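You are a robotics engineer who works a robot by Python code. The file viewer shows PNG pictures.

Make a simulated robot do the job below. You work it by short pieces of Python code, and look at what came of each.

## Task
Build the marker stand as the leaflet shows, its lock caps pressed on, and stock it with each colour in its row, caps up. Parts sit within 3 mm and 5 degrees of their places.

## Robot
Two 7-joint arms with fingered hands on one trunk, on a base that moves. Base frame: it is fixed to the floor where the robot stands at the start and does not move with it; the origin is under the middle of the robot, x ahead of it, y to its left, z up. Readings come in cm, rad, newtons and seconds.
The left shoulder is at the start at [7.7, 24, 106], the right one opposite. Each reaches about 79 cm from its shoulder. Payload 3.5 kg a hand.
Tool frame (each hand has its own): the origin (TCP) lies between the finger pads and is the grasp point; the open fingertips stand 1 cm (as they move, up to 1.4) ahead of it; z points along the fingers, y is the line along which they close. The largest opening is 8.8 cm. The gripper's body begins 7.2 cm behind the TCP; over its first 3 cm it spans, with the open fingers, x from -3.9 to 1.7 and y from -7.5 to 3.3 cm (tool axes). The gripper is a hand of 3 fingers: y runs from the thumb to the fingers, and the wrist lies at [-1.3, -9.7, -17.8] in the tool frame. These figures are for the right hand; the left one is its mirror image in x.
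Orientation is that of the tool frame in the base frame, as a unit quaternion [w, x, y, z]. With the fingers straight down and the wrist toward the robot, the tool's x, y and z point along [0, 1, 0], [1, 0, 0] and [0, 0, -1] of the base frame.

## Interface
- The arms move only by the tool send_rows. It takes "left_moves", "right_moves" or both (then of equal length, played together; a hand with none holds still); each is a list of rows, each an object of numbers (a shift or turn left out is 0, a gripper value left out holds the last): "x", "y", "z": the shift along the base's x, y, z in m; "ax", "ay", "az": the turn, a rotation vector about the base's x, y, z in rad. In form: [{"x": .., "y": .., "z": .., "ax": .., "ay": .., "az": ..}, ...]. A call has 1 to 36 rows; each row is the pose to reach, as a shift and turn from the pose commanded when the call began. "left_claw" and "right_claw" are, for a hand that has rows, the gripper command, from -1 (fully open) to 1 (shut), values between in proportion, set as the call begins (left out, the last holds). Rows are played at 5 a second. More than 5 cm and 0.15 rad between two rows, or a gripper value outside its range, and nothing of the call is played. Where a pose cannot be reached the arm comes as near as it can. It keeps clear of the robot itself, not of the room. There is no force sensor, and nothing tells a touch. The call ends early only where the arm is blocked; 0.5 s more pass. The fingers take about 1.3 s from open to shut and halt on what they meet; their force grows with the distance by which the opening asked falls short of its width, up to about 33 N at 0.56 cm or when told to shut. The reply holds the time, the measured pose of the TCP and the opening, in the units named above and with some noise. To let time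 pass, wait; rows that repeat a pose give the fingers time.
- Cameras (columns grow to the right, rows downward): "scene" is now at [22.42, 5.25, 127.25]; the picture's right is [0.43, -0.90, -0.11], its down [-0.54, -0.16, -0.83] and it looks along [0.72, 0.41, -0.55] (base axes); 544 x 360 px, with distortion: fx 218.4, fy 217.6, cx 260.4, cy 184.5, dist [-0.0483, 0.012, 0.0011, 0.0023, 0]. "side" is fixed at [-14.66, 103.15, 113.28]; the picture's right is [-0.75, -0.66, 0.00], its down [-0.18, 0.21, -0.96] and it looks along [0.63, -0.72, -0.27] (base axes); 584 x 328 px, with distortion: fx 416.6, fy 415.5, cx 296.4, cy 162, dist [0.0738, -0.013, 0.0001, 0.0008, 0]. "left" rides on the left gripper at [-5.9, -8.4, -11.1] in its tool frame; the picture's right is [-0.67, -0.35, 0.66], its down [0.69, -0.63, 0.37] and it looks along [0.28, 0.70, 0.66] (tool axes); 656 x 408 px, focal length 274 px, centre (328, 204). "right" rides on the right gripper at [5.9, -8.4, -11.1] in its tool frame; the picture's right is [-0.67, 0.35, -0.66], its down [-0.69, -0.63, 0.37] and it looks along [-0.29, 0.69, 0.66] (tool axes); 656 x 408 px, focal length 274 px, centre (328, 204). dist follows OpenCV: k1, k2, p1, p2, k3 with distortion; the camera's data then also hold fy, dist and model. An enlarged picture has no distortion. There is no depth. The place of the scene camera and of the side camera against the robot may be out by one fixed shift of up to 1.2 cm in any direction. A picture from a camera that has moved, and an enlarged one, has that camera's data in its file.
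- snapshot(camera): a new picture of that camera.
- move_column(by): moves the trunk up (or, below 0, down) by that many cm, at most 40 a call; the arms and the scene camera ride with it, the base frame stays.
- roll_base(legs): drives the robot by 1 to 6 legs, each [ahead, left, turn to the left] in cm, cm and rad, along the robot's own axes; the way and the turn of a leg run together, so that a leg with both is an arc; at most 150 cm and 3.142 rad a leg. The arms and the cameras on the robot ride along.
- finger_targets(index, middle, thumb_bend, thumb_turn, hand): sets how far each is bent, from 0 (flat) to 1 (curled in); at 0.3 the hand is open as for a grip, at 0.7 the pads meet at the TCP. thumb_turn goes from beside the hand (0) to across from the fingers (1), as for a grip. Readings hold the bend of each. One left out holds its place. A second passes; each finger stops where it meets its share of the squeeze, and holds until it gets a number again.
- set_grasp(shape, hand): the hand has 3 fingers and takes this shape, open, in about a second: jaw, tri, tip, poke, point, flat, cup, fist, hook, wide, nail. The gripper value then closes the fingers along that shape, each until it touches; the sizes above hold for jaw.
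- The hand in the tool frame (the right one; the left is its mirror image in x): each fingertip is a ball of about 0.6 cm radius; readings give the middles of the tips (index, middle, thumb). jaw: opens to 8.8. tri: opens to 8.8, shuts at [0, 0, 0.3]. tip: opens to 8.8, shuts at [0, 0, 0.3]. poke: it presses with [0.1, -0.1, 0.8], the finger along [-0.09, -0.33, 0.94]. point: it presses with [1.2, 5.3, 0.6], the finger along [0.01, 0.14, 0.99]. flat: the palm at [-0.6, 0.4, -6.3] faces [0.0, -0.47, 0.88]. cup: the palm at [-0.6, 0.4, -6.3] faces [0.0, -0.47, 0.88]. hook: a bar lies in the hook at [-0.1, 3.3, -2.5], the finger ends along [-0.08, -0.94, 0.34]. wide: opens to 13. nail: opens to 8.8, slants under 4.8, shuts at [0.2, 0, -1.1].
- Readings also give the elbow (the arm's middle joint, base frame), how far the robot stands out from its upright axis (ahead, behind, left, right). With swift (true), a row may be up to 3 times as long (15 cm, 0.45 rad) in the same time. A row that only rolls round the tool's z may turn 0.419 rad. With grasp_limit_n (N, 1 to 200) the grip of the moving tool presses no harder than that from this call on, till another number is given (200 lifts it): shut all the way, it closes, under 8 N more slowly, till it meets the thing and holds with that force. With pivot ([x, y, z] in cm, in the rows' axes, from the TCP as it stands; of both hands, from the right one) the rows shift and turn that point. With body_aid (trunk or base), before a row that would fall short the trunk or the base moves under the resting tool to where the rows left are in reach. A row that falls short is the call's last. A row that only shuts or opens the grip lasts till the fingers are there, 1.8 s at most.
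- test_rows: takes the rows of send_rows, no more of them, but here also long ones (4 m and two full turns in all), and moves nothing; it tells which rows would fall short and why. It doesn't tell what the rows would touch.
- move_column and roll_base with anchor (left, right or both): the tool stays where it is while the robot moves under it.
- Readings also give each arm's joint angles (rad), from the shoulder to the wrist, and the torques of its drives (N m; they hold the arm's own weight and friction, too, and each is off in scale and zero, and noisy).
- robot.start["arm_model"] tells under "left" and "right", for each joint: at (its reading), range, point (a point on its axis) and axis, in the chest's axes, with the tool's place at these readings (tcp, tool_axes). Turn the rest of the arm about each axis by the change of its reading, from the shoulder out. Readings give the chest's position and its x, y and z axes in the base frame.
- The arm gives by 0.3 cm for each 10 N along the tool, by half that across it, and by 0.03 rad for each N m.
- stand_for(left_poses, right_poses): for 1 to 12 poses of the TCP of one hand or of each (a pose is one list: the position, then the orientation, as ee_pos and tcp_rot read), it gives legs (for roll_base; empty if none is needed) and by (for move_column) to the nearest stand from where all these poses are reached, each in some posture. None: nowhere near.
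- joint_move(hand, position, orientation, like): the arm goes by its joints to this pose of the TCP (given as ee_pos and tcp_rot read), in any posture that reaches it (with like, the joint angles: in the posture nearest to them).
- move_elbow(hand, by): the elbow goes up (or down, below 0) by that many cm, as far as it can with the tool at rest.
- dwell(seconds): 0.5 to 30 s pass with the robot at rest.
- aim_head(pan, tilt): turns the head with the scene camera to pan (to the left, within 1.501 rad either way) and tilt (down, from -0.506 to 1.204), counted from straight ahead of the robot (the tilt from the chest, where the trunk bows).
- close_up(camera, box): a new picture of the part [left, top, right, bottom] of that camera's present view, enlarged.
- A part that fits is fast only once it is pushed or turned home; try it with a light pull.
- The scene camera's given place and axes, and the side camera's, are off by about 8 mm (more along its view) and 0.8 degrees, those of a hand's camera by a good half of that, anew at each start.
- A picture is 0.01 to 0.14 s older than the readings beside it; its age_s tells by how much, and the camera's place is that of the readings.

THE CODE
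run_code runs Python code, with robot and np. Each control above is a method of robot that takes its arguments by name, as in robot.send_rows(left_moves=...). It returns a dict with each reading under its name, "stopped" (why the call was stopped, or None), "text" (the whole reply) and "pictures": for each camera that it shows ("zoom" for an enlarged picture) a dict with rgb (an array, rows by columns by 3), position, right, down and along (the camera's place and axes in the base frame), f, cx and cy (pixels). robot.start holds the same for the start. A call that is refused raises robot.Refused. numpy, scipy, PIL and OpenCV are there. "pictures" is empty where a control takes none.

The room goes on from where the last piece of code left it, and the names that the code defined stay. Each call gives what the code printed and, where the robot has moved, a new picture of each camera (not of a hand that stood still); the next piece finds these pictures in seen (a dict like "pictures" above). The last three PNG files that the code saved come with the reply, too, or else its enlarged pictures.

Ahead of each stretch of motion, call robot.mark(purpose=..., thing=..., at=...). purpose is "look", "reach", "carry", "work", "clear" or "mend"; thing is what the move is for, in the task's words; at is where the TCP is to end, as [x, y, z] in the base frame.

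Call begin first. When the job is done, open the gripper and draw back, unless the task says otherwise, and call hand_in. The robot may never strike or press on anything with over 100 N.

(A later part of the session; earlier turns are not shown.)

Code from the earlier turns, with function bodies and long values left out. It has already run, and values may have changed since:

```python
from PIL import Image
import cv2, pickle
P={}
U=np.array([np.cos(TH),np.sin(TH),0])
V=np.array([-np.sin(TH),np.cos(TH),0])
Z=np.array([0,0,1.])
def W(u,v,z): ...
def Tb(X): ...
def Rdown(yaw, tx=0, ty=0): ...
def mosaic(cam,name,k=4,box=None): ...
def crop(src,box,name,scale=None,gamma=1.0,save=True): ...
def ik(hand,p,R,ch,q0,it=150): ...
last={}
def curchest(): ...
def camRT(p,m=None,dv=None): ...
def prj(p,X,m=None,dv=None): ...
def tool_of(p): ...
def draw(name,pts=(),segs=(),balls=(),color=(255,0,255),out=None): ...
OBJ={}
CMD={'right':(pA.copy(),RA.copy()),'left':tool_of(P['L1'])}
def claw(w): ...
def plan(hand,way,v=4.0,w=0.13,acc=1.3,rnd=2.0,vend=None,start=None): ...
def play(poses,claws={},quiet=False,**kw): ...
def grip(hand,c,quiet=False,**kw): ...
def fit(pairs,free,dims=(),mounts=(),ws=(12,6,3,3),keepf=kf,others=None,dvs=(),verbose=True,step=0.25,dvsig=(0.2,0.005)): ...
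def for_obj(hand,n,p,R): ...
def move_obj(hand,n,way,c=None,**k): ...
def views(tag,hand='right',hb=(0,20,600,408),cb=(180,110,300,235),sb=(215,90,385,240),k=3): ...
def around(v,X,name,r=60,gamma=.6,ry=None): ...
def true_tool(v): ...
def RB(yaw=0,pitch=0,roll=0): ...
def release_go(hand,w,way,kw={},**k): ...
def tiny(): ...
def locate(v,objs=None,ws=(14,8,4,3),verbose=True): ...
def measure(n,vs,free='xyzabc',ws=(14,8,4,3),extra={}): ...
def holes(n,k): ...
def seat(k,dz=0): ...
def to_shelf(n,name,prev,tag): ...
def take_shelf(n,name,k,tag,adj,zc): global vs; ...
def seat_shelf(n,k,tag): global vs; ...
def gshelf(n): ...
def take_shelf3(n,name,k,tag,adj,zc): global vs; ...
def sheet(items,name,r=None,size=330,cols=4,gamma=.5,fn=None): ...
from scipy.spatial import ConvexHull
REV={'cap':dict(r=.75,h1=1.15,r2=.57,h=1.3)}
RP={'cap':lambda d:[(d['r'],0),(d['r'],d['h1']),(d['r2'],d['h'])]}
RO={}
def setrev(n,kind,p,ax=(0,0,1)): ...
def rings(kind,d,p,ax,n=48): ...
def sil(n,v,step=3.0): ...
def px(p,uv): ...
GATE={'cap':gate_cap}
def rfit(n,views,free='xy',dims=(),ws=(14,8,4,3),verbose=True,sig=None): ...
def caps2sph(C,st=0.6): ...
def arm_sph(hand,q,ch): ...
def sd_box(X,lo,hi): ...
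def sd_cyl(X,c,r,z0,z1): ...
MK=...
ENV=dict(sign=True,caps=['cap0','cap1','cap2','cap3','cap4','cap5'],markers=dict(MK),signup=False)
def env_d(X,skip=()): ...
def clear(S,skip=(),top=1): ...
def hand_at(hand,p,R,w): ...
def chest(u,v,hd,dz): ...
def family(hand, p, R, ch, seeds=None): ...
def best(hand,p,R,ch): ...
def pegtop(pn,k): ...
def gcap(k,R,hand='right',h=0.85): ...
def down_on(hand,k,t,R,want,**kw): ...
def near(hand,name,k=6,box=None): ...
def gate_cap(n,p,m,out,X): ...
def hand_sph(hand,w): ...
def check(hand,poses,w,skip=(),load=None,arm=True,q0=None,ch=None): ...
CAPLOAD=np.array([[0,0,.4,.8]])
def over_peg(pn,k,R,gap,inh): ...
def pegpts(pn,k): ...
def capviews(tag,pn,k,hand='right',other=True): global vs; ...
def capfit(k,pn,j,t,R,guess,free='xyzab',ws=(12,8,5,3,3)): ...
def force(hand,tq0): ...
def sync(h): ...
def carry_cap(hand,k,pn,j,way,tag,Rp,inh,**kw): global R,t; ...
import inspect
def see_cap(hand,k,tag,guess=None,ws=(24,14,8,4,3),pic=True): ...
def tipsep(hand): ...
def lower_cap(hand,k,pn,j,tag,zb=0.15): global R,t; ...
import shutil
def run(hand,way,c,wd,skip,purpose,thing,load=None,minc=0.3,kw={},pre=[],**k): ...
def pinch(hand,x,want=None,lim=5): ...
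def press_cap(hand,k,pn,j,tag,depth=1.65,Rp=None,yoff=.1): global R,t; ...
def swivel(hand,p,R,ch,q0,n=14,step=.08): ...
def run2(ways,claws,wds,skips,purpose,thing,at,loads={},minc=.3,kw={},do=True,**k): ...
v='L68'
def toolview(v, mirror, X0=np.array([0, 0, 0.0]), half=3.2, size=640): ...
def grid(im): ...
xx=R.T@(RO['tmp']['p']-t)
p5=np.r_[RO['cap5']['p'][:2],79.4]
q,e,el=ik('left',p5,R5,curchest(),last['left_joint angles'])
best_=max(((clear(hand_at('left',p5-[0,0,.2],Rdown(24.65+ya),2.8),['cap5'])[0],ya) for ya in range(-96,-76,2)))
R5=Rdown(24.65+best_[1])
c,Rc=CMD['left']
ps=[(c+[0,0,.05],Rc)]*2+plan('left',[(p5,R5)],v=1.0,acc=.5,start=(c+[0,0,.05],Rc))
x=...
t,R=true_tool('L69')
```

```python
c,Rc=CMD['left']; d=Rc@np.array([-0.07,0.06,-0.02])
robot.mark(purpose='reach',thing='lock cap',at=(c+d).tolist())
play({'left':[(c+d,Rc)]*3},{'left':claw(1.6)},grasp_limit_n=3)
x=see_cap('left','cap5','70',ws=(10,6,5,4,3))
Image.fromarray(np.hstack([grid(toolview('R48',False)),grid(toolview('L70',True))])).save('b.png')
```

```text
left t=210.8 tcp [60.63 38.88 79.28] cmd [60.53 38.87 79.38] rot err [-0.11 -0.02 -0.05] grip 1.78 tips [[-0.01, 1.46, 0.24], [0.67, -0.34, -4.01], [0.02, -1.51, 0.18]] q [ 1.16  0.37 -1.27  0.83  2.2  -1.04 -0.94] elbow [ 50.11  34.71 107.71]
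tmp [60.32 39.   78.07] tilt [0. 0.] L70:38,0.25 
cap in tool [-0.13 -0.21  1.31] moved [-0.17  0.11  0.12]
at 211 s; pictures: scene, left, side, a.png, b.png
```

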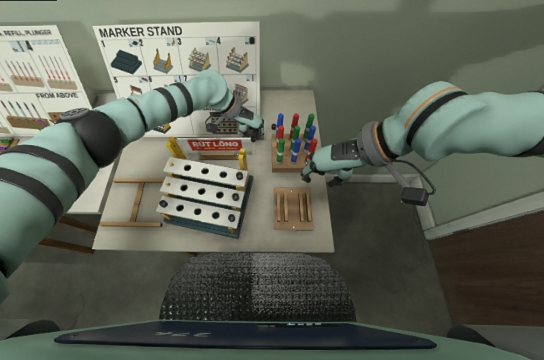

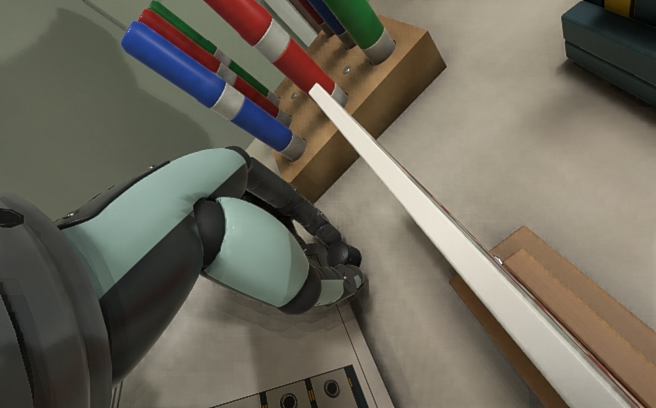

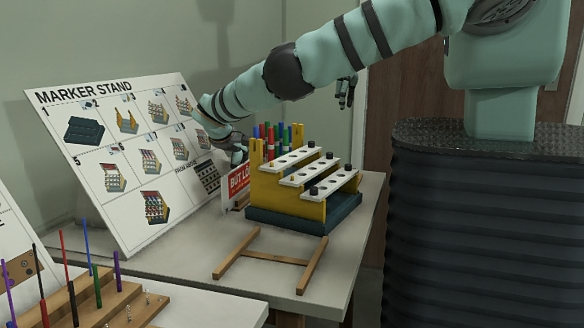

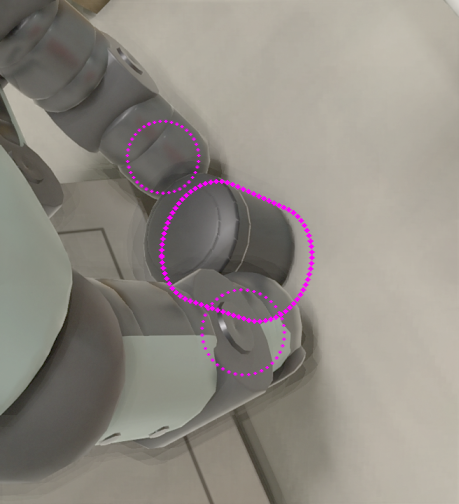

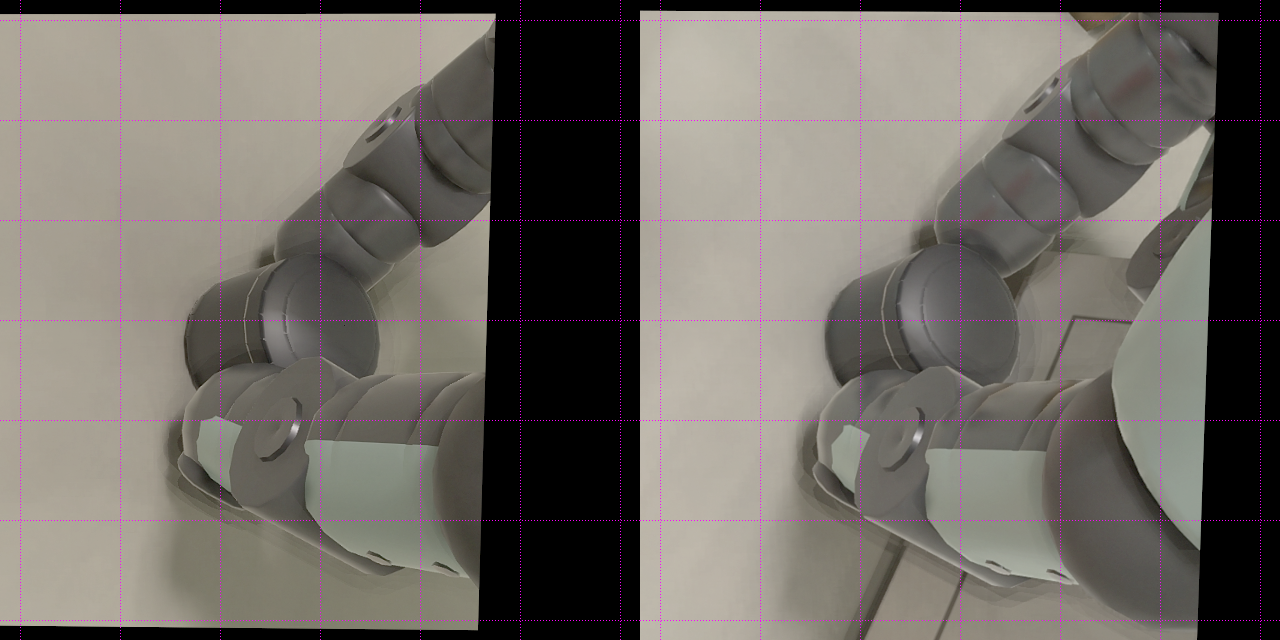

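```python
grip('left',1.0,grasp_limit_n=3); print(tipsep('left'))
c,Rc=CMD['left']
x=see_cap('left','cap5','71',guess=c+Rc@np.array([0,0.02,1.13]),ws=(8,6,5,4,3))
Image.fromarray(np.hstack([grid(toolview('R48',False)),grid(toolview('L71',True))])).save('b.png')
```

```text
left t=211.8 tcp [60.63 38.87 79.29] cmd [60.53 38.87 79.38] rot err [-0.11 -0.02 -0.05] grip 1.03 tips [[-0.07, 1.15, 0.39], [0.74, -0.22, -4.27], [0.0, -1.27, 0.27]] q [ 1.16  0.37 -1.27  0.83  2.2  -1.04 -0.94] elbow [ 50.11  34.71 107.71]
2.42
tmp [60.47 38.92 78.22] tilt [0. 0.] L71:103,0.37 
cap in tool [-0.03 -0.08  1.16] moved [ 0.15 -0.08  0.27]
at 212 s; pictures: scene, left, side, a.png, b.png
```

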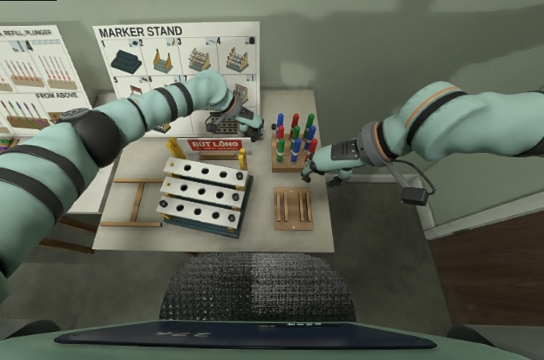

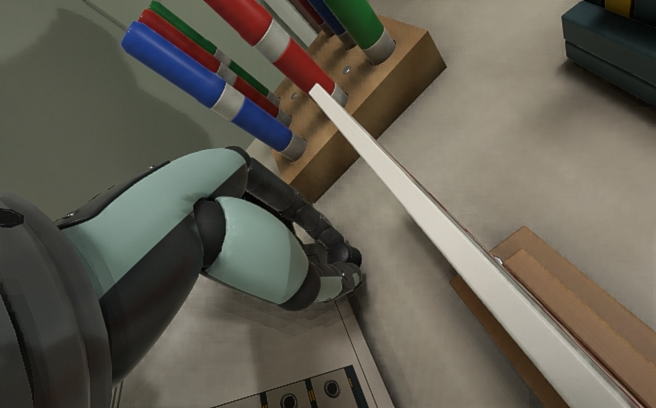

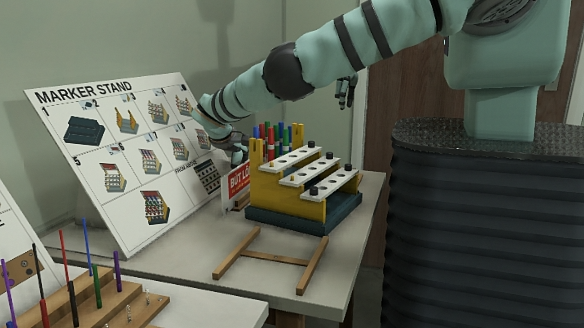

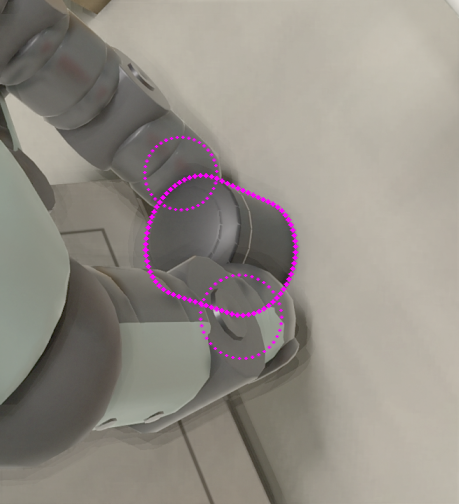

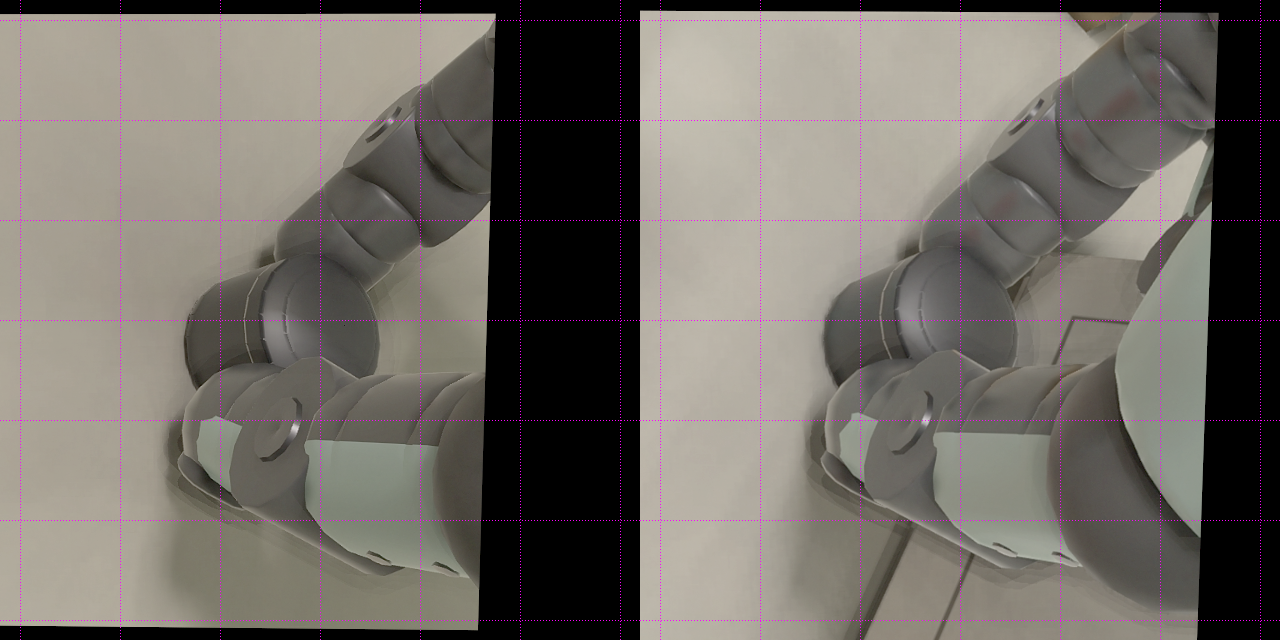

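```python
inh=np.array([-0.02,-0.04,1.15]); Rp=Rdown(-84); tgt=over_peg('A',2,Rp,.6,inh)
way=[(c+[0,0,3]-.3*U,Rc),(c+[0,0,8]-.8*U,Rc),(c+[0,0,16.5]-1*U,Rc),(W(61,20,97.5),Rp),(tgt+[0,0,5],Rp)]
w2=way+[(tgt,Rp)]
if run('left',w2,None,1.1,['cap5'],'carry','lock cap',load=CAPLOAD,v=3.5,w=.14,acc=.7,rnd=1.5):
    t,R=capviews('72','A',2,'left'); capfit('cap5','A',2,t,R,t+R@inh)
```

```text
18 rows: hand (0.69, 'A', 17) load (0.75, 'A', 17) arm (2.93, 'leaflet', 0) margin 0.38 ikerr 0.001
left t=215.9 tcp [38.89 49.52 92.14] cmd [38.81 49.58 92.06] rot err [-0.11 -0.12  0.07] grip 0.92 tips [[-0.07, 1.15, 0.39], [0.64, -0.31, -4.39], [0.0, -1.22, 0.26]] q [ 1.08  1.28 -1.25  1.89  2.4  -1.2  -0.98] elbow [ 40.13  56.33 118.67]
true-cmd [ 0.08  0.02 -0.06]
cap5 [38.9  49.58 90.75] tilt [-1.62  1.26] L72n:123,0.36 C72:25,0.32 S72:30,0.61 R72:66,0.62 
in tool [0.   0.02 1.24] rel peg [ 0.1  -0.06  1.33]
at 216 s; pictures: scene, left, side, a.png
```

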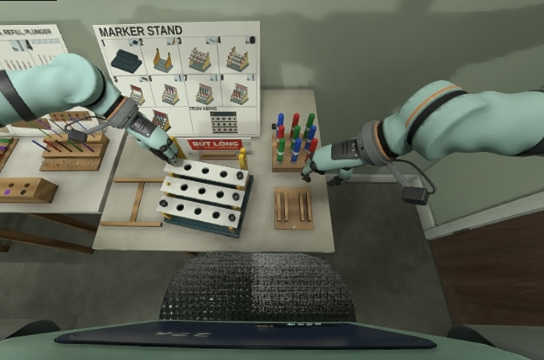

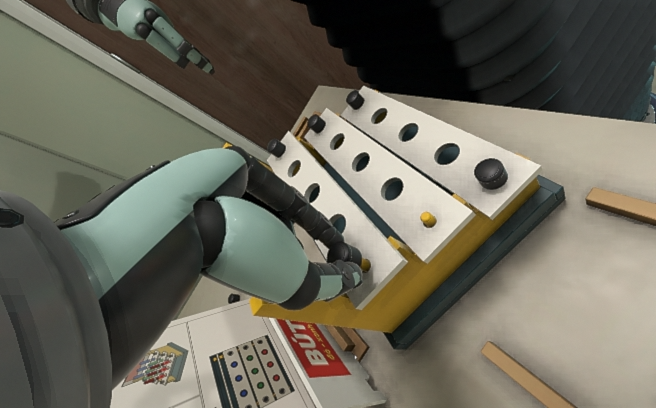

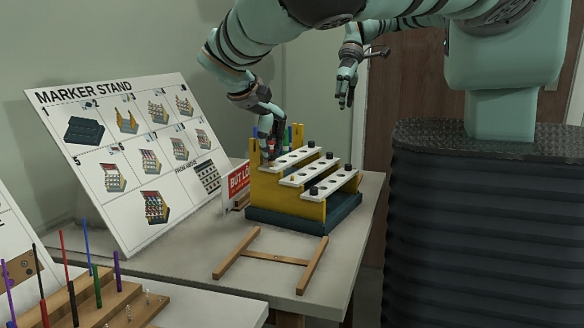

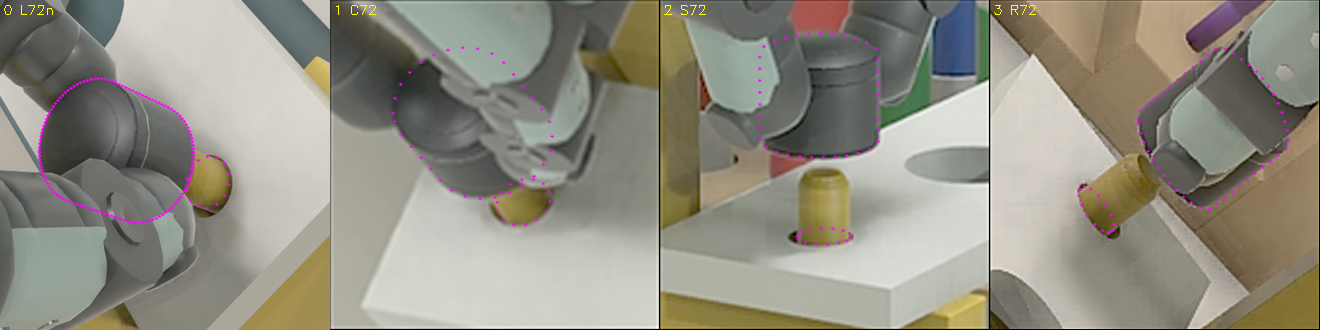

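```python
lower_cap('left','cap5','A',2,'73',zb=0.2); shutil.copy('a.png','b.png')
d=RO['cap5']['p']-pegtop('A',2)
if np.hypot(*d[:2])<.15 and d[2]<.45: press_cap('left','cap5','A',2,'74')
```

```text
left t=217.4 tcp [38.78 49.72 90.81] cmd [38.7  49.61 90.93] rot err [-0.11 -0.12  0.07] grip 1.1 tips [[0.0, 1.02, 0.31], [0.64, -0.31, -4.39], [-0.16, -1.24, 0.25]] q [ 1.06  1.27 -1.25  1.88  2.38 -1.18 -1.  ] elbow [ 39.87  56.58 117.61]
force [-0.66 -0.22  1.31]
true-cmd [ 0.07  0.05 -0.07]
cap5 [38.8  49.63 89.64] tilt [-3.19  1.84] L73n:79,0.30 C73:27,0.29 S73:30,1.57 R73:52,0.46 
in tool [0.03 0.04 1.23] rel peg [0.01 0.01 0.21]
shut [[-0.19, -0.03, 0.24], [0.63, -0.33, -4.21], [0.12, -0.7, 0.31]]
left t=222.3 tcp [38.77 49.41 91.88] cmd [38.75 49.48 91.08] rot err [ 0.13 -0.34  0.19] grip 0.0 tips [[-0.11, 0.27, 0.33], [0.76, -0.28, -4.73], [0.19, -0.3, 0.2]] q [ 1.07  1.27 -1.24  1.89  2.39 -1.19 -0.98] elbow [ 40.19  56.57 118.23]
force [  3.28  -2.81 -20.17]
true-cmd [0.07 0.01 0.64]
cap5 [38.84 49.59 89.47] tilt [-0.65  0.88] L74n:95,0.43 C74:38,0.34 S74:55,0.59 R74:67,0.50 
in tool [ 0.02 -0.09  2.25] rel peg [ 0.04 -0.03  0.04]
tcp over shelf [ 0.04 -0.12  2.29]
at 225 s; pictures: scene, left, side, b.png, a.png
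```

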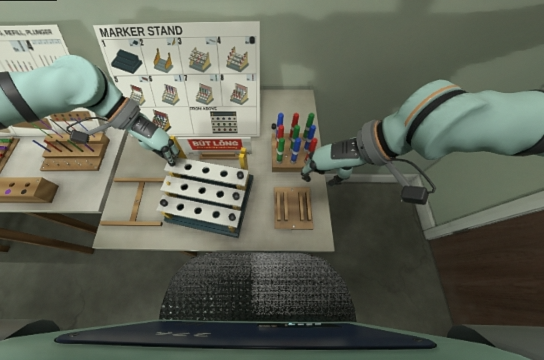

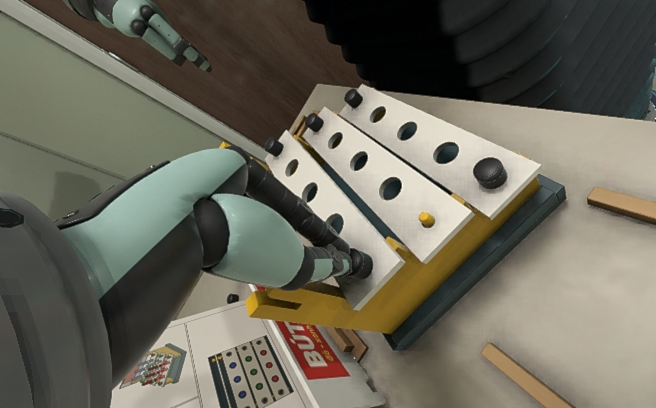

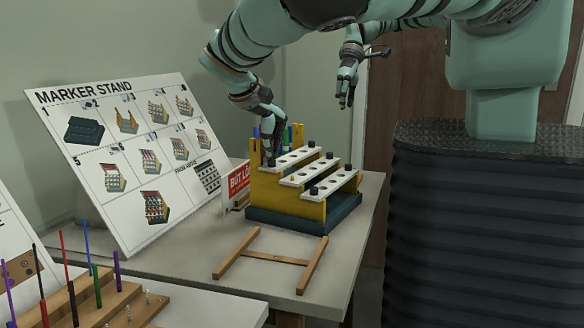

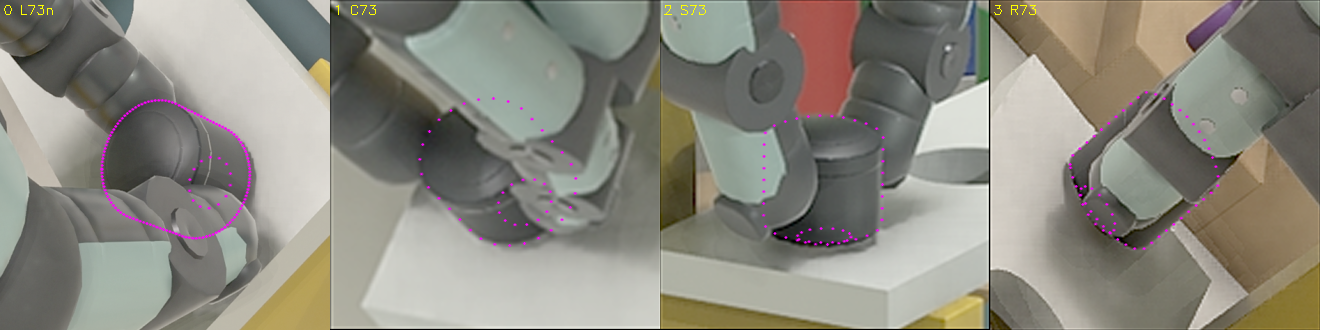

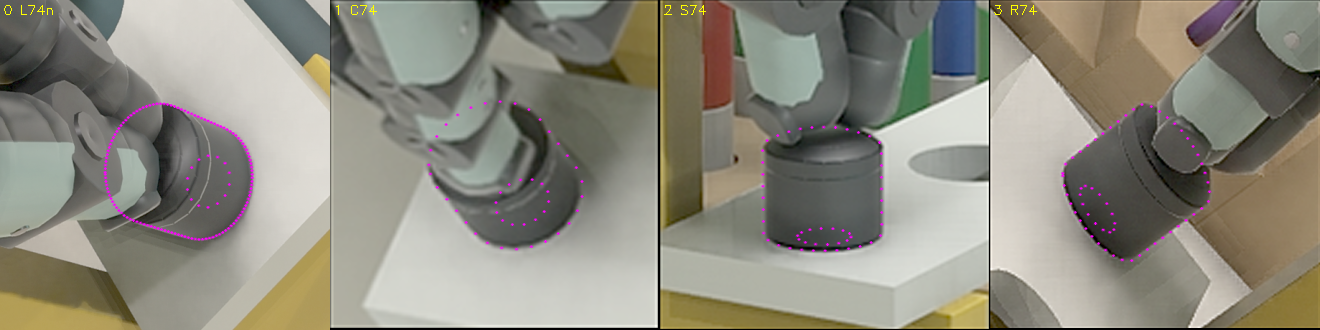

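```python
mosaic('right','R75',4,[280,270,480,408]); crop('R75',[0,0,800,552],'a',gamma=.6,scale=1.3)
mosaic('scene','C75',6,[262,100,330,180]); crop('C75',[0,0,408,480],'b',gamma=.6,scale=1.6)
print(REV,RP.keys(),MK,ENV['markers'])
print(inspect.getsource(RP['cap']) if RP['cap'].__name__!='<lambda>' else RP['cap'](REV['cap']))
print([k for k in P if k[0] in 'LRCS' ][-80:])
```

```text
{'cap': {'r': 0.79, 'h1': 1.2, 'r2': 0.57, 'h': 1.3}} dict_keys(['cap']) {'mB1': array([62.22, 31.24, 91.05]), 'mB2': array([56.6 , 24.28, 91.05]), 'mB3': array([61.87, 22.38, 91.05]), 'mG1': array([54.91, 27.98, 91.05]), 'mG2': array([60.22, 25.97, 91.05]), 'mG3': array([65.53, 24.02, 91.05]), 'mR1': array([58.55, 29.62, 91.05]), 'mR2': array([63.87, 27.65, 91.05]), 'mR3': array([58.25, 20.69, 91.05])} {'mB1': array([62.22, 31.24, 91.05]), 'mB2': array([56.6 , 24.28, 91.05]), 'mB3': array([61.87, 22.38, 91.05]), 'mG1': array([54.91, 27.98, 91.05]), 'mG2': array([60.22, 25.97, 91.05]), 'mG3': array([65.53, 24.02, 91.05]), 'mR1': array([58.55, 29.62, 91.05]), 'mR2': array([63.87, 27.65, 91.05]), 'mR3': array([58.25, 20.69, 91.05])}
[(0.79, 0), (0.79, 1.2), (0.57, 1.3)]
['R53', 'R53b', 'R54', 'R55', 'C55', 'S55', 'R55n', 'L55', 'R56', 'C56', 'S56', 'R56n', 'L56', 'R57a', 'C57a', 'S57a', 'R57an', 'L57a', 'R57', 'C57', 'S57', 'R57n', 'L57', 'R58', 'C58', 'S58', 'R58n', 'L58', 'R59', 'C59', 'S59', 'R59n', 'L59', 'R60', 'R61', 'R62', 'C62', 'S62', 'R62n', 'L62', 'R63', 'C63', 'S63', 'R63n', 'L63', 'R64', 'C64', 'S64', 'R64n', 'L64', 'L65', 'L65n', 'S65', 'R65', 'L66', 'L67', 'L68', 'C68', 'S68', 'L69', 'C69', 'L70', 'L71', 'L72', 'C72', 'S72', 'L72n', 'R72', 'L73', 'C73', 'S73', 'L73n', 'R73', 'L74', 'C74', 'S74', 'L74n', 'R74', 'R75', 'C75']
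at 226 s; pictures: a.png, b.png
```

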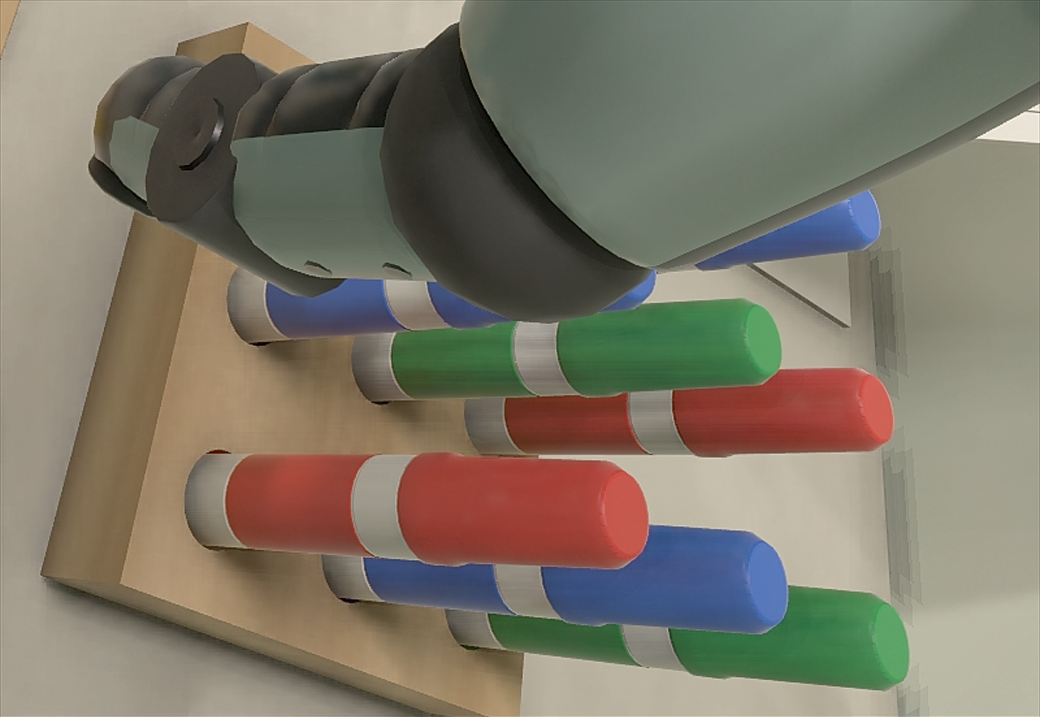

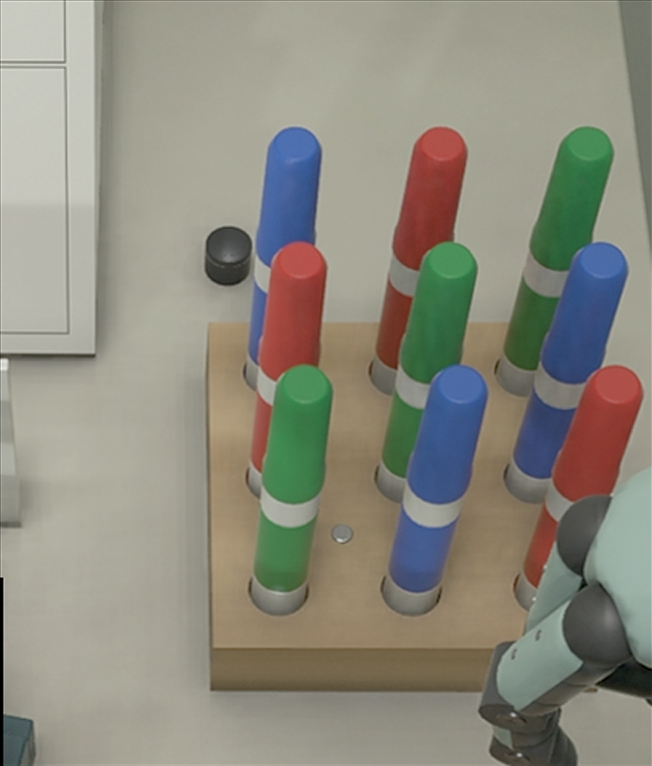

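```python
def rect(v,X,ax=Z,z0=-14,z1=1.0,half=1.6,sc=70):
    o,Rc=camRT(P[v]); n=X-o; n-=ax*(n@ax); n/=np.linalg.norm(n); e=np.cross(n,ax)
    gz=np.arange(z1,z0,-1/sc); gx=np.arange(-half,half,1/sc); G=X+gz[:,None,None]*ax+gx[None,:,None]*e
    uv=prj(P[v],G.reshape(-1,3)).reshape(len(gz),len(gx),2).astype(np.float32)-.5
    im=(255*(cv2.remap(P[v]['rgb'],uv[...,0],uv[...,1],cv2.INTER_LINEAR)/255.)**.6).astype(np.uint8)
    for k in range(int(z1),int(z0),-1): im[min(len(gz)-1,int((z1-k)*sc)),::4]=(255,255,0)
    for xx in (-.8,0,.8): im[::5,int((half+xx)*sc)]=(255,0,255)
    return im
mosaic('side','S75',6,[245,110,320,175])
Image.fromarray(np.hstack([rect('L65',MK['mR1']),rect('L65',MK['mB1']),rect('R75',MK['mR3']),rect('R75',MK['mG2']),rect('C75',MK['mG1']),rect('S65',MK['mR1'])])).save('a.png')
```

```text
at 226 s; pictures: a.png
```

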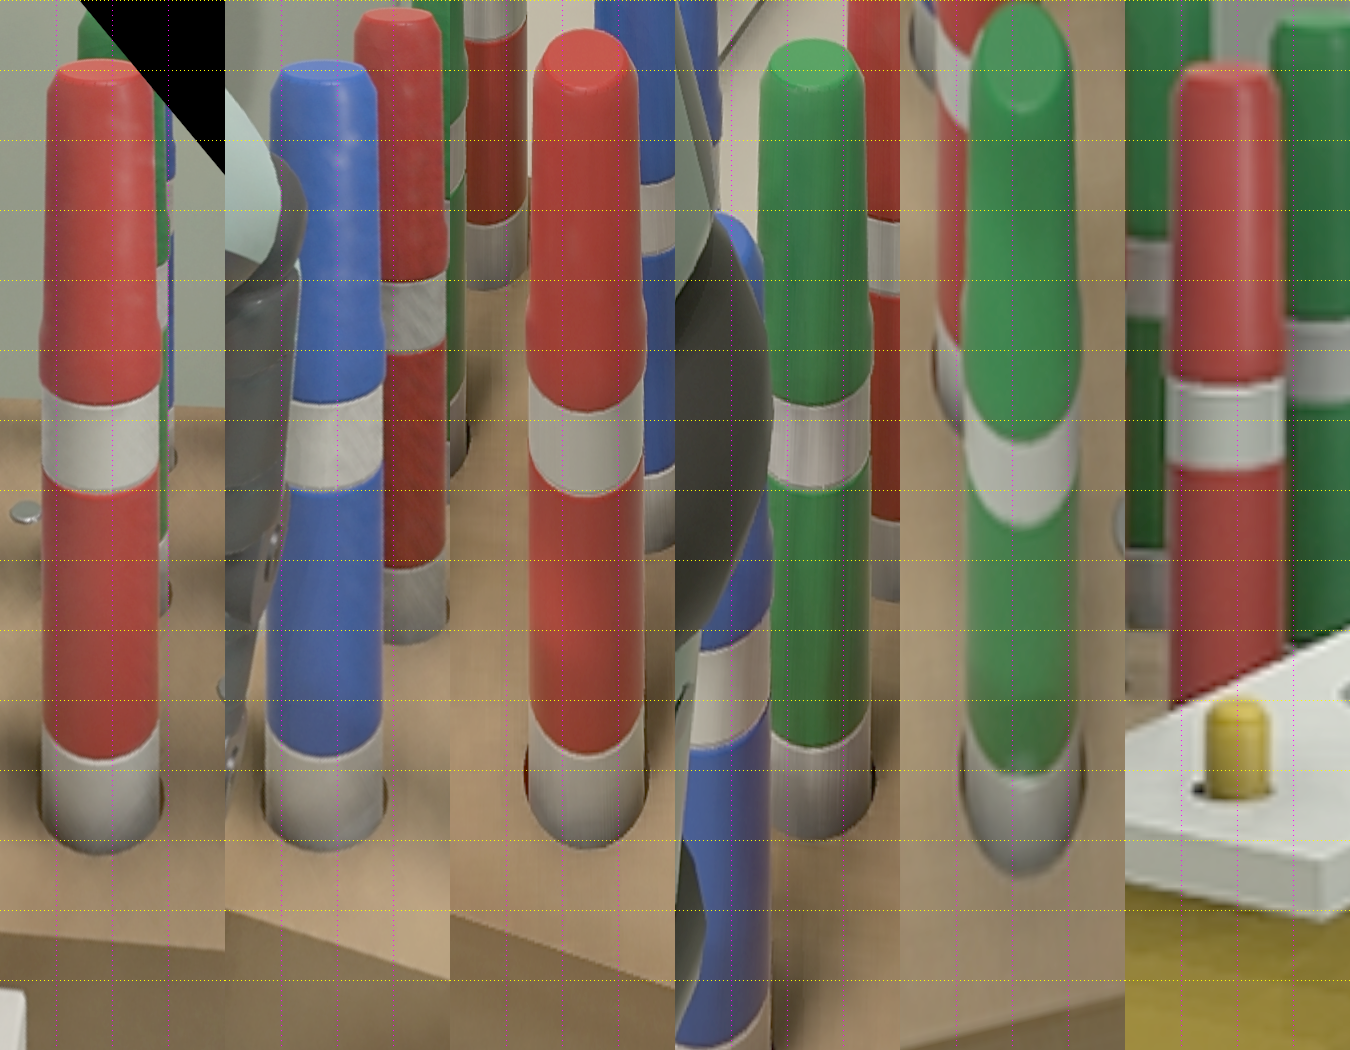

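```python
REV['marker']=dict(rt=.58,r1=.755,r2=.81,rb=.83,L=12.6,zb=9.2)
RP['marker']=lambda d:[(d['rt'],0),(d['r1'],-.3),(d['r2'],-3.2),(d['rb'],-5.9),(d['rb'],-d['zb'])]
_sil0=sil
def sil(n,v,step=3.0):
    o=RO[n]
    if o['kind']!='marker': return _sil0(n,v,step)
    X=rings('marker',REV['marker'],o['p'],o['ax']); uv=prj(P[v],X); N=48
    c=uv.reshape(-1,N,2).mean(1); a=c[2]-c[1]; a/=np.linalg.norm(a); nn=np.array([-a[1],a[0]]); s=(uv@nn).reshape(-1,N)
    E=[]
    for k in (1,3):
        for f in (np.argmax,np.argmin): E.append((k*N+f(s[k]),(k+1)*N+f(s[k+1])))
    h=ConvexHull(uv[:2*N]).vertices
    for i,j in zip(h,np.roll(h,-1)):
        d=uv[j]-uv[i]; m=(uv[i]+uv[j])/2; out=np.array([d[1],-d[0]]); out*=np.sign(out@(m-c[:2].mean(0)))
        if out@a<-0.15*np.linalg.norm(out): E.append((i,j))
    I=[];J=[];T=[]; acc=0
    for i,j in E:
        L=np.linalg.norm(uv[j]-uv[i]); st=max(step,L/45); ss=np.arange(acc,L,st); acc=(ss[-1]+st-L) if len(ss) else acc-L; acc=min(acc,step)
        I+=[i]*len(ss); J+=[j]*len(ss); T+=list(ss/L)
    i,j,t=np.array(I),np.array(J),np.array(T); d=uv[j]-uv[i]
    return i,j,t,uv[i]*(1-t[:,None])+uv[j]*t[:,None],d/np.linalg.norm(d,axis=1)[:,None],X[i]*(1-t[:,None])+X[j]*t[:,None]
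def iscol(a,ch):
    a=a.astype(float); o=np.delete(a,ch,1).max(1); return a[:,ch]>o*(1.5,1.25,1.3)[ch]+4
def gate_mk(n,p,m,out,X):
    ch='RGB'.index(n[1]); return iscol(px(p,m-out*3.5),ch)&~iscol(px(p,m+out*3.5),ch)
GATE['marker']=gate_mk
for k in MK: setrev(k,'marker',MK[k])
fit([(m,'C75') for m in OBJ],{},dvs=['C75'],verbose=False) if False else None
mosaic('scene','C75',6,[150,100,335,245]); fit([(m,'C75') for m in OBJ],{},dvs=['C75'],ws=(14,8,4,3),dvsig=(0.2,0.003),step=.35)
mosaic('right','R75',3,[200,20,480,408]); locate('R75')
P['L65']['dv']=np.r_[np.array([59.33,38.07,84.2])-tool_of(P['L65'])[0],0,0,0]
for k in sorted(MK):
    rfit(k,['C75','R75','S65','S75'],'xyzab',ws=(10,6,4,3),sig=(.3,.01)); print('   ',Tb(RO[k]['p']))
crop('R75',[240,700,840,1164],'a',gamma=.6,scale=1.5); draw('a',pts=np.concatenate([sil(k,'R75',8)[5] for k in MK]))
```

```text
base/C75:246,0.51 A/C75:102,0.48 B/C75:138,1.48 s1/C75:249,0.31 s2/C75:255,0.33 s3/C75:239,0.23
C75 dv [0.07 0.3  0.17] [-0.28  0.08 -0.11]; 
base/R75:169,0.63 A/R75:125,0.42 B/R75:97,0.89 s1/R75:238,0.39 s2/R75:244,0.32 s3/R75:235,0.22
R75 dv [-0.21  0.02  0.02] [ 0.06 -0.05 -0.04]; 
true-cmd [-0.22  0.    0.05] [ 0.13 -0.05  0.2 ]
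mB1 [62.44 31.23 91.09] tilt [-0.2   0.47] C75:59,0.23 R75:36,0.25 S65:28,0.92 S75:58,0.24 
    [69.78  2.36 91.09]
mB2 [56.48 24.24 91.57] tilt [1.47 0.29] C75:71,0.15 R75:13,0.51 S65:17,0.10 S75:26,0.13 
    [61.44 -1.51 91.57]
mB3 [62.18 22.3  91.08] tilt [2.39 1.13] C75:63,0.34 R75:94,0.22 S65:36,0.86 S75:9,0.70 
    [65.82 -5.65 91.08]
mG1 [55.16 27.94 91.02] tilt [-0.1   0.33] C75:68,0.33 S65:36,0.29 S75:49,0.20 
    [61.79  2.4  91.02]
mG2 [60.49 25.94 91.07] tilt [0.29 0.19] C75:58,0.39 R75:80,0.27 S65:48,0.83 S75:11,0.41 
    [65.8  -1.64 91.07]
mG3 [65.77 23.93 91.1 ] tilt [1.09 0.72] C75:59,0.22 R75:90,0.11 S65:33,0.74 
    [69.76 -5.66 91.1 ]
mR1 [58.82 29.6  91.1 ] tilt [-0.16  0.54] C75:57,0.20 S65:53,0.38 
    [65.8   2.39 91.1 ]
mR2 [64.09 27.56 91.08] tilt [0.08 0.21] C75:62,0.37 R75:72,0.28 S65:39,0.37 S75:36,0.65 
    [69.75 -1.66 91.08]
mR3 [58.51 20.65 91.07] tilt [0.62 0.61] C75:59,0.14 R75:122,0.29 
    [61.79 -5.62 91.07]
at 226 s; pictures: a.png
```

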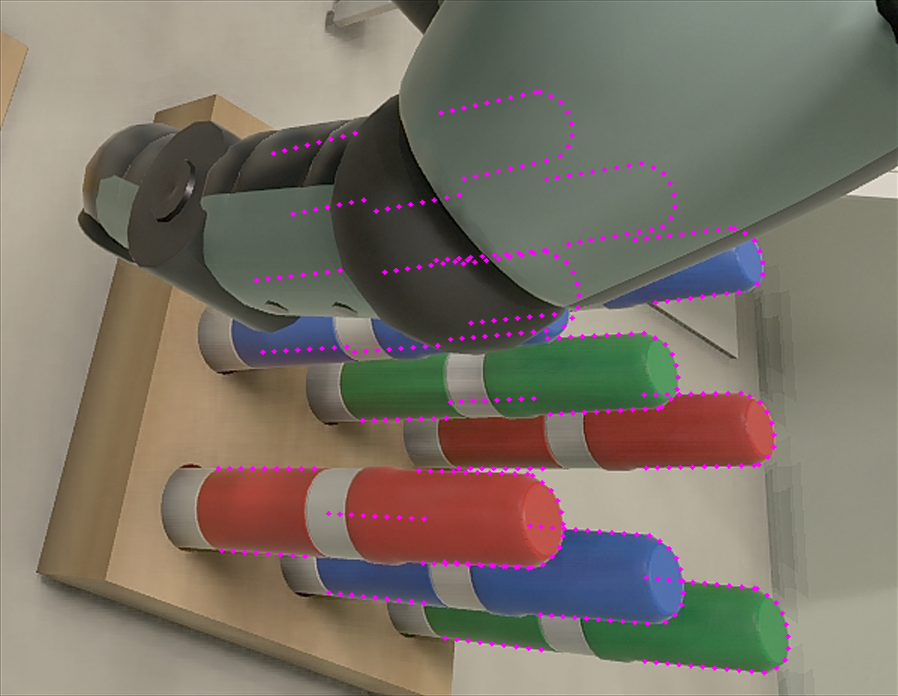

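```python
for k in MK:
    tt=Tb(MK[k]); u_=min((61.79,65.79,69.78),key=lambda a:abs(a-tt[0])); v_=min((2.38,-1.64,-5.64),key=lambda a:abs(a-tt[1]))
    MK[k]=W(u_,v_,91.08); ENV['markers'][k]=MK[k]; setrev(k,'marker',MK[k])
p0=RO['cap1']['p'].copy(); rfit('cap1',['C75'],'xy',ws=(8,4,3)); print(RO['cap1']['p']-p0); RO['cap1']['p']=(RO['cap1']['p']+p0)/2
res=[]; k='cap1'; q5=np.array([1.16,0.37,-1.27,0.83,2.2,-1.04,-0.94])
for ya in range(-100,-40,4):
    for tx in (-8,-4,0,4,8,12):
        for ty in (0,4,8,12):
            Rg=Rdown(24.65+ya,tx,ty); p=RO[k]['p']+[0,0,.85]-Rg@np.array([0,0,.35])
            cl=clear(hand_at('left',p,Rg,2.6),[k],3)
            if cl[0][0]<0.7: continue
            res.append((cl[0][0],ya,tx,ty,cl))
res.sort(key=lambda r:-r[0]+.05*abs(r[2])+.02*abs(r[3]))
for r in res[:12]:
    Rg=Rdown(24.65+r[1],r[2],r[3]); p=RO[k]['p']+[0,0,.85]-Rg@np.array([0,0,.35]); q,e,el=ik('left',p,Rg,curchest(),q5,80)
    print(r,round(e,3),q.round(2),clear(arm_sph('left',q,curchest()),[k]))
tiny()
```

```text
cap1 [67.94 34.93 77.95] tilt [0. 0.] C75:38,0.27 
[ 0.02 -0.04  0.  ]
(1.57, -56, 0, 8, [(1.57, 'leaflet'), (1.69, 'mR1'), (1.85, 'mB1')]) 0.0 [ 1.35  0.19 -1.69  0.75  1.68 -0.47 -0.01] (4.59, 'leaflet')
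(1.46, -60, 0, 8, [(1.46, 'leaflet'), (2.08, 'mB1'), (2.12, 'block')]) 0.0 [ 1.32  0.19 -1.6   0.72  1.77 -0.52 -0.21] (4.13, 'leaflet')
(1.58, -52, -4, 8, [(1.58, 'leaflet'), (1.71, 'block'), (1.71, 'mB1')]) 0.0 [ 1.38  0.23 -1.8   0.85  1.43 -0.34  0.32] (4.52, 'B')
(1.57, -60, 4, 8, [(1.57, 'mR1'), (1.59, 'leaflet'), (1.97, 'mB1')]) 0.0 [ 1.34  0.13 -1.6   0.63  1.81 -0.62 -0.21] (3.98, 'leaflet')
(1.35, -64, 0, 8, [(1.35, 'leaflet'), (2.23, 'sign'), (2.25, 'mB1')]) 0.0 [ 1.29  0.18 -1.52  0.67  1.85 -0.57 -0.4 ] (3.67, 'leaflet')
(1.41, -64, 0, 12, [(1.41, 'leaflet'), (1.56, 'mB1'), (2.07, 'sign')]) 0.0 [ 1.32  0.21 -1.63  0.77  1.69 -0.48 -0.22] (4.55, 'leaflet')
(1.5, -64, 4, 8, [(1.5, 'leaflet'), (2.16, 'mB1'), (2.31, 'mR1')]) 0.001 [ 1.31  0.12 -1.53  0.59  1.87 -0.66 -0.37] (3.61, 'leaflet')
(1.36, -60, 0, 12, [(1.36, 'mB1'), (1.52, 'leaflet'), (1.98, 'block')]) 0.0 [ 1.36  0.2  -1.71  0.79  1.59 -0.45 -0.  ] (5.02, 'leaflet')
(1.19, -52, 0, 4, [(1.19, 'leaflet'), (1.27, 'mR1'), (1.88, 'block')]) 0.0 [ 1.34  0.19 -1.66  0.72  1.76 -0.5  -0.  ] (4.18, 'leaflet')
(1.44, -56, -4, 8, [(1.44, 'leaflet'), (1.92, 'block'), (1.94, 'mB1')]) 0.001 [ 1.34  0.24 -1.71  0.82  1.6  -0.37  0.02] (4.74, 'leaflet')
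(1.23, -68, 0, 8, [(1.23, 'leaflet'), (1.88, 'sign'), (2.42, 'mB1')]) 0.0 [ 1.27  0.16 -1.44  0.62  1.92 -0.63 -0.57] (3.22, 'leaflet')
(1.31, -68, 0, 12, [(1.31, 'leaflet'), (1.55, 'sign'), (1.75, 'mB1')]) 0.0 [ 1.29  0.2  -1.54  0.73  1.78 -0.53 -0.43] (4.08, 'leaflet')
at 226 s; pictures: z.png
```

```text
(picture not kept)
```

```python
c,Rc=CMD['left']; R1=Rdown(24.65-59,0,8); p1=RO['cap1']['p']+[0,0,1.0]-R1@np.array([0,0,.3])
robot.mark(purpose='clear',thing='lock cap',at=(c+[0,0,2]).tolist())
play({'left':[(c+[0,0,.8],Rc),(c+[0,0,2],Rc)]},quiet=True)
way=[(c+[0,0,5.5]-1.0*V,Rc),(c+[0,0,7]+2*U-6*V,Rc),(W(71,9,98),Rdown(24.65-70,0,6)),(p1+[0,0,14],R1),(p1+[0,0,4],R1)]
if run('left',way,claw(2.7),2.7,['cap1','cap5'],'reach','lock cap',minc=.8,v=3.8,w=.14,acc=.8,rnd=2,vend=(1.5,1.2)):
    print('arm',clear(arm_sph('left',np.array(last['left_joint angles']),curchest()),[],3))
    q,e,el=ik('left',p1,R1,curchest(),last['left_joint angles']); print('pred',el,clear(arm_sph('left',q,curchest()),[],3))
    mosaic('left','L76n',6,[325,210,434,330]); v='L76n'; P[v]['dv']=np.r_[CMD['left'][0]-tool_of(P[v])[0],0,0,0]
    setrev('tmp','cap',RO['cap1']['p']); rfit('tmp',[v],'xy',ws=(30,20,10,5)); rfit('tmp',[v],'xyz',ws=(8,4,3)); print(RO['tmp']['p']-RO['cap1']['p'])
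    crop(v,[0,0,654,720],'a',gamma=.5,scale=.7); draw('a',pts=sil('tmp',v,8)[5])
```

```text
18 rows: hand (1.39, 'A', 0) load (99,) arm (6.27, 'leaflet', 17) margin 0.39 ikerr 0.001
left t=232.0 tcp [67.89 35.15 83.11] cmd [67.91 34.92 83.25] rot err [ 0.22 -0.31  0.04] grip 2.55 tips [[0.01, 1.91, 0.44], [0.66, -0.35, -3.97], [-0.04, -2.01, 0.17]] q [ 1.36  0.31 -1.54  0.96  1.53 -0.6   0.1 ] elbow [ 52.29  30.84 112.28]
arm [(6.58, 'leaflet'), (8.17, 'B'), (8.55, 'mB1')]
pred [ 34.34  46.96 109.25] [(4.28, 'leaflet'), (5.68, 'mB1'), (6.01, 'mR1')]
tmp [67.98 34.74 77.95] tilt [0. 0.] L76n:176,1.06 
tmp [67.84 34.73 78.13] tilt [0. 0.] L76n:175,0.31 
[-0.09 -0.22  0.18]
at 232 s; pictures: scene, left, side, a.png
```

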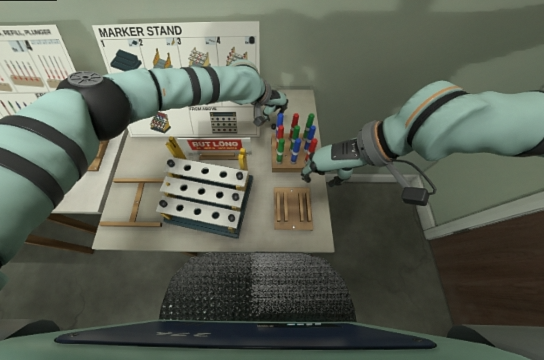

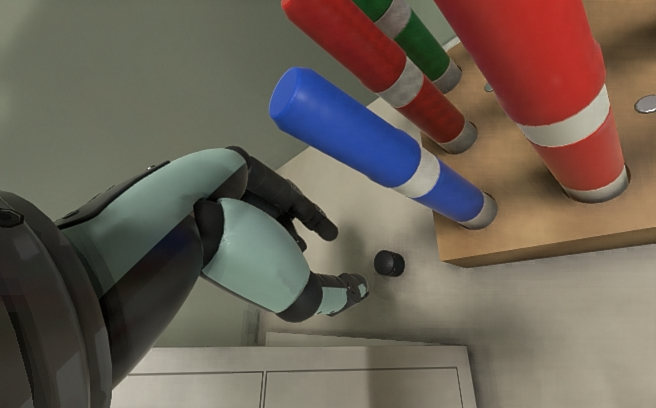

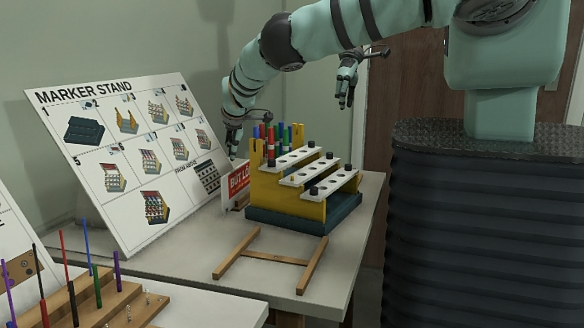

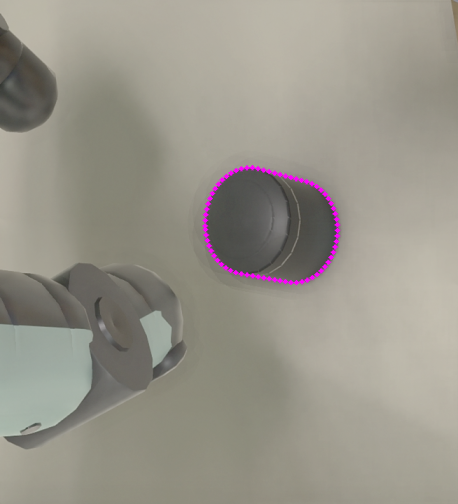

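```python
c,Rc=CMD['left']; S=hand_at('left',c,Rc,2.7); camc=c+Rc@np.array([-6.25,-9.2,-11.9]); print(Tb(camc),Tb(MK['mR1']))
mosaic('scene','C76',6,[235,70,325,160]); crop('C76',[0,0,540,540],'a',gamma=.6,scale=1.4); draw('a',balls=[(camc,1.9)],pts=[prj(P['C76'],MK['mR1'])] if False else [])
mosaic('side','S76',6,[205,80,305,170]); crop('S76',[0,0,600,540],'b',gamma=.6,scale=1.4); draw('b',balls=[(camc,1.9),(MK['mR1'],.3),(MK['mB1'],.3)])
for dz in (0,1,2,3,4): print(dz,clear(hand_at('left',p1+[-.07,-.2,dz+.15],R1,2.7),['cap1'],4))
```

```text
[64.82  7.27 94.16] [65.79  2.38 91.08]
0 [(1.59, 'leaflet'), (1.82, 'mB1'), (1.94, 'block'), (2.12, 'mR1')]
1 [(1.59, 'leaflet'), (1.82, 'mB1'), (2.13, 'mR1'), (2.3, 'block')]
2 [(1.68, 'leaflet'), (1.85, 'mB1'), (2.3, 'mR1'), (2.55, 'block')]
3 [(1.86, 'leaflet'), (2.0, 'mB1'), (2.7, 'mR1'), (2.97, 'block')]
4 [(2.11, 'leaflet'), (2.34, 'mB1'), (3.26, 'mR1'), (3.58, 'block')]
at 232 s; pictures: a.png, b.png
```

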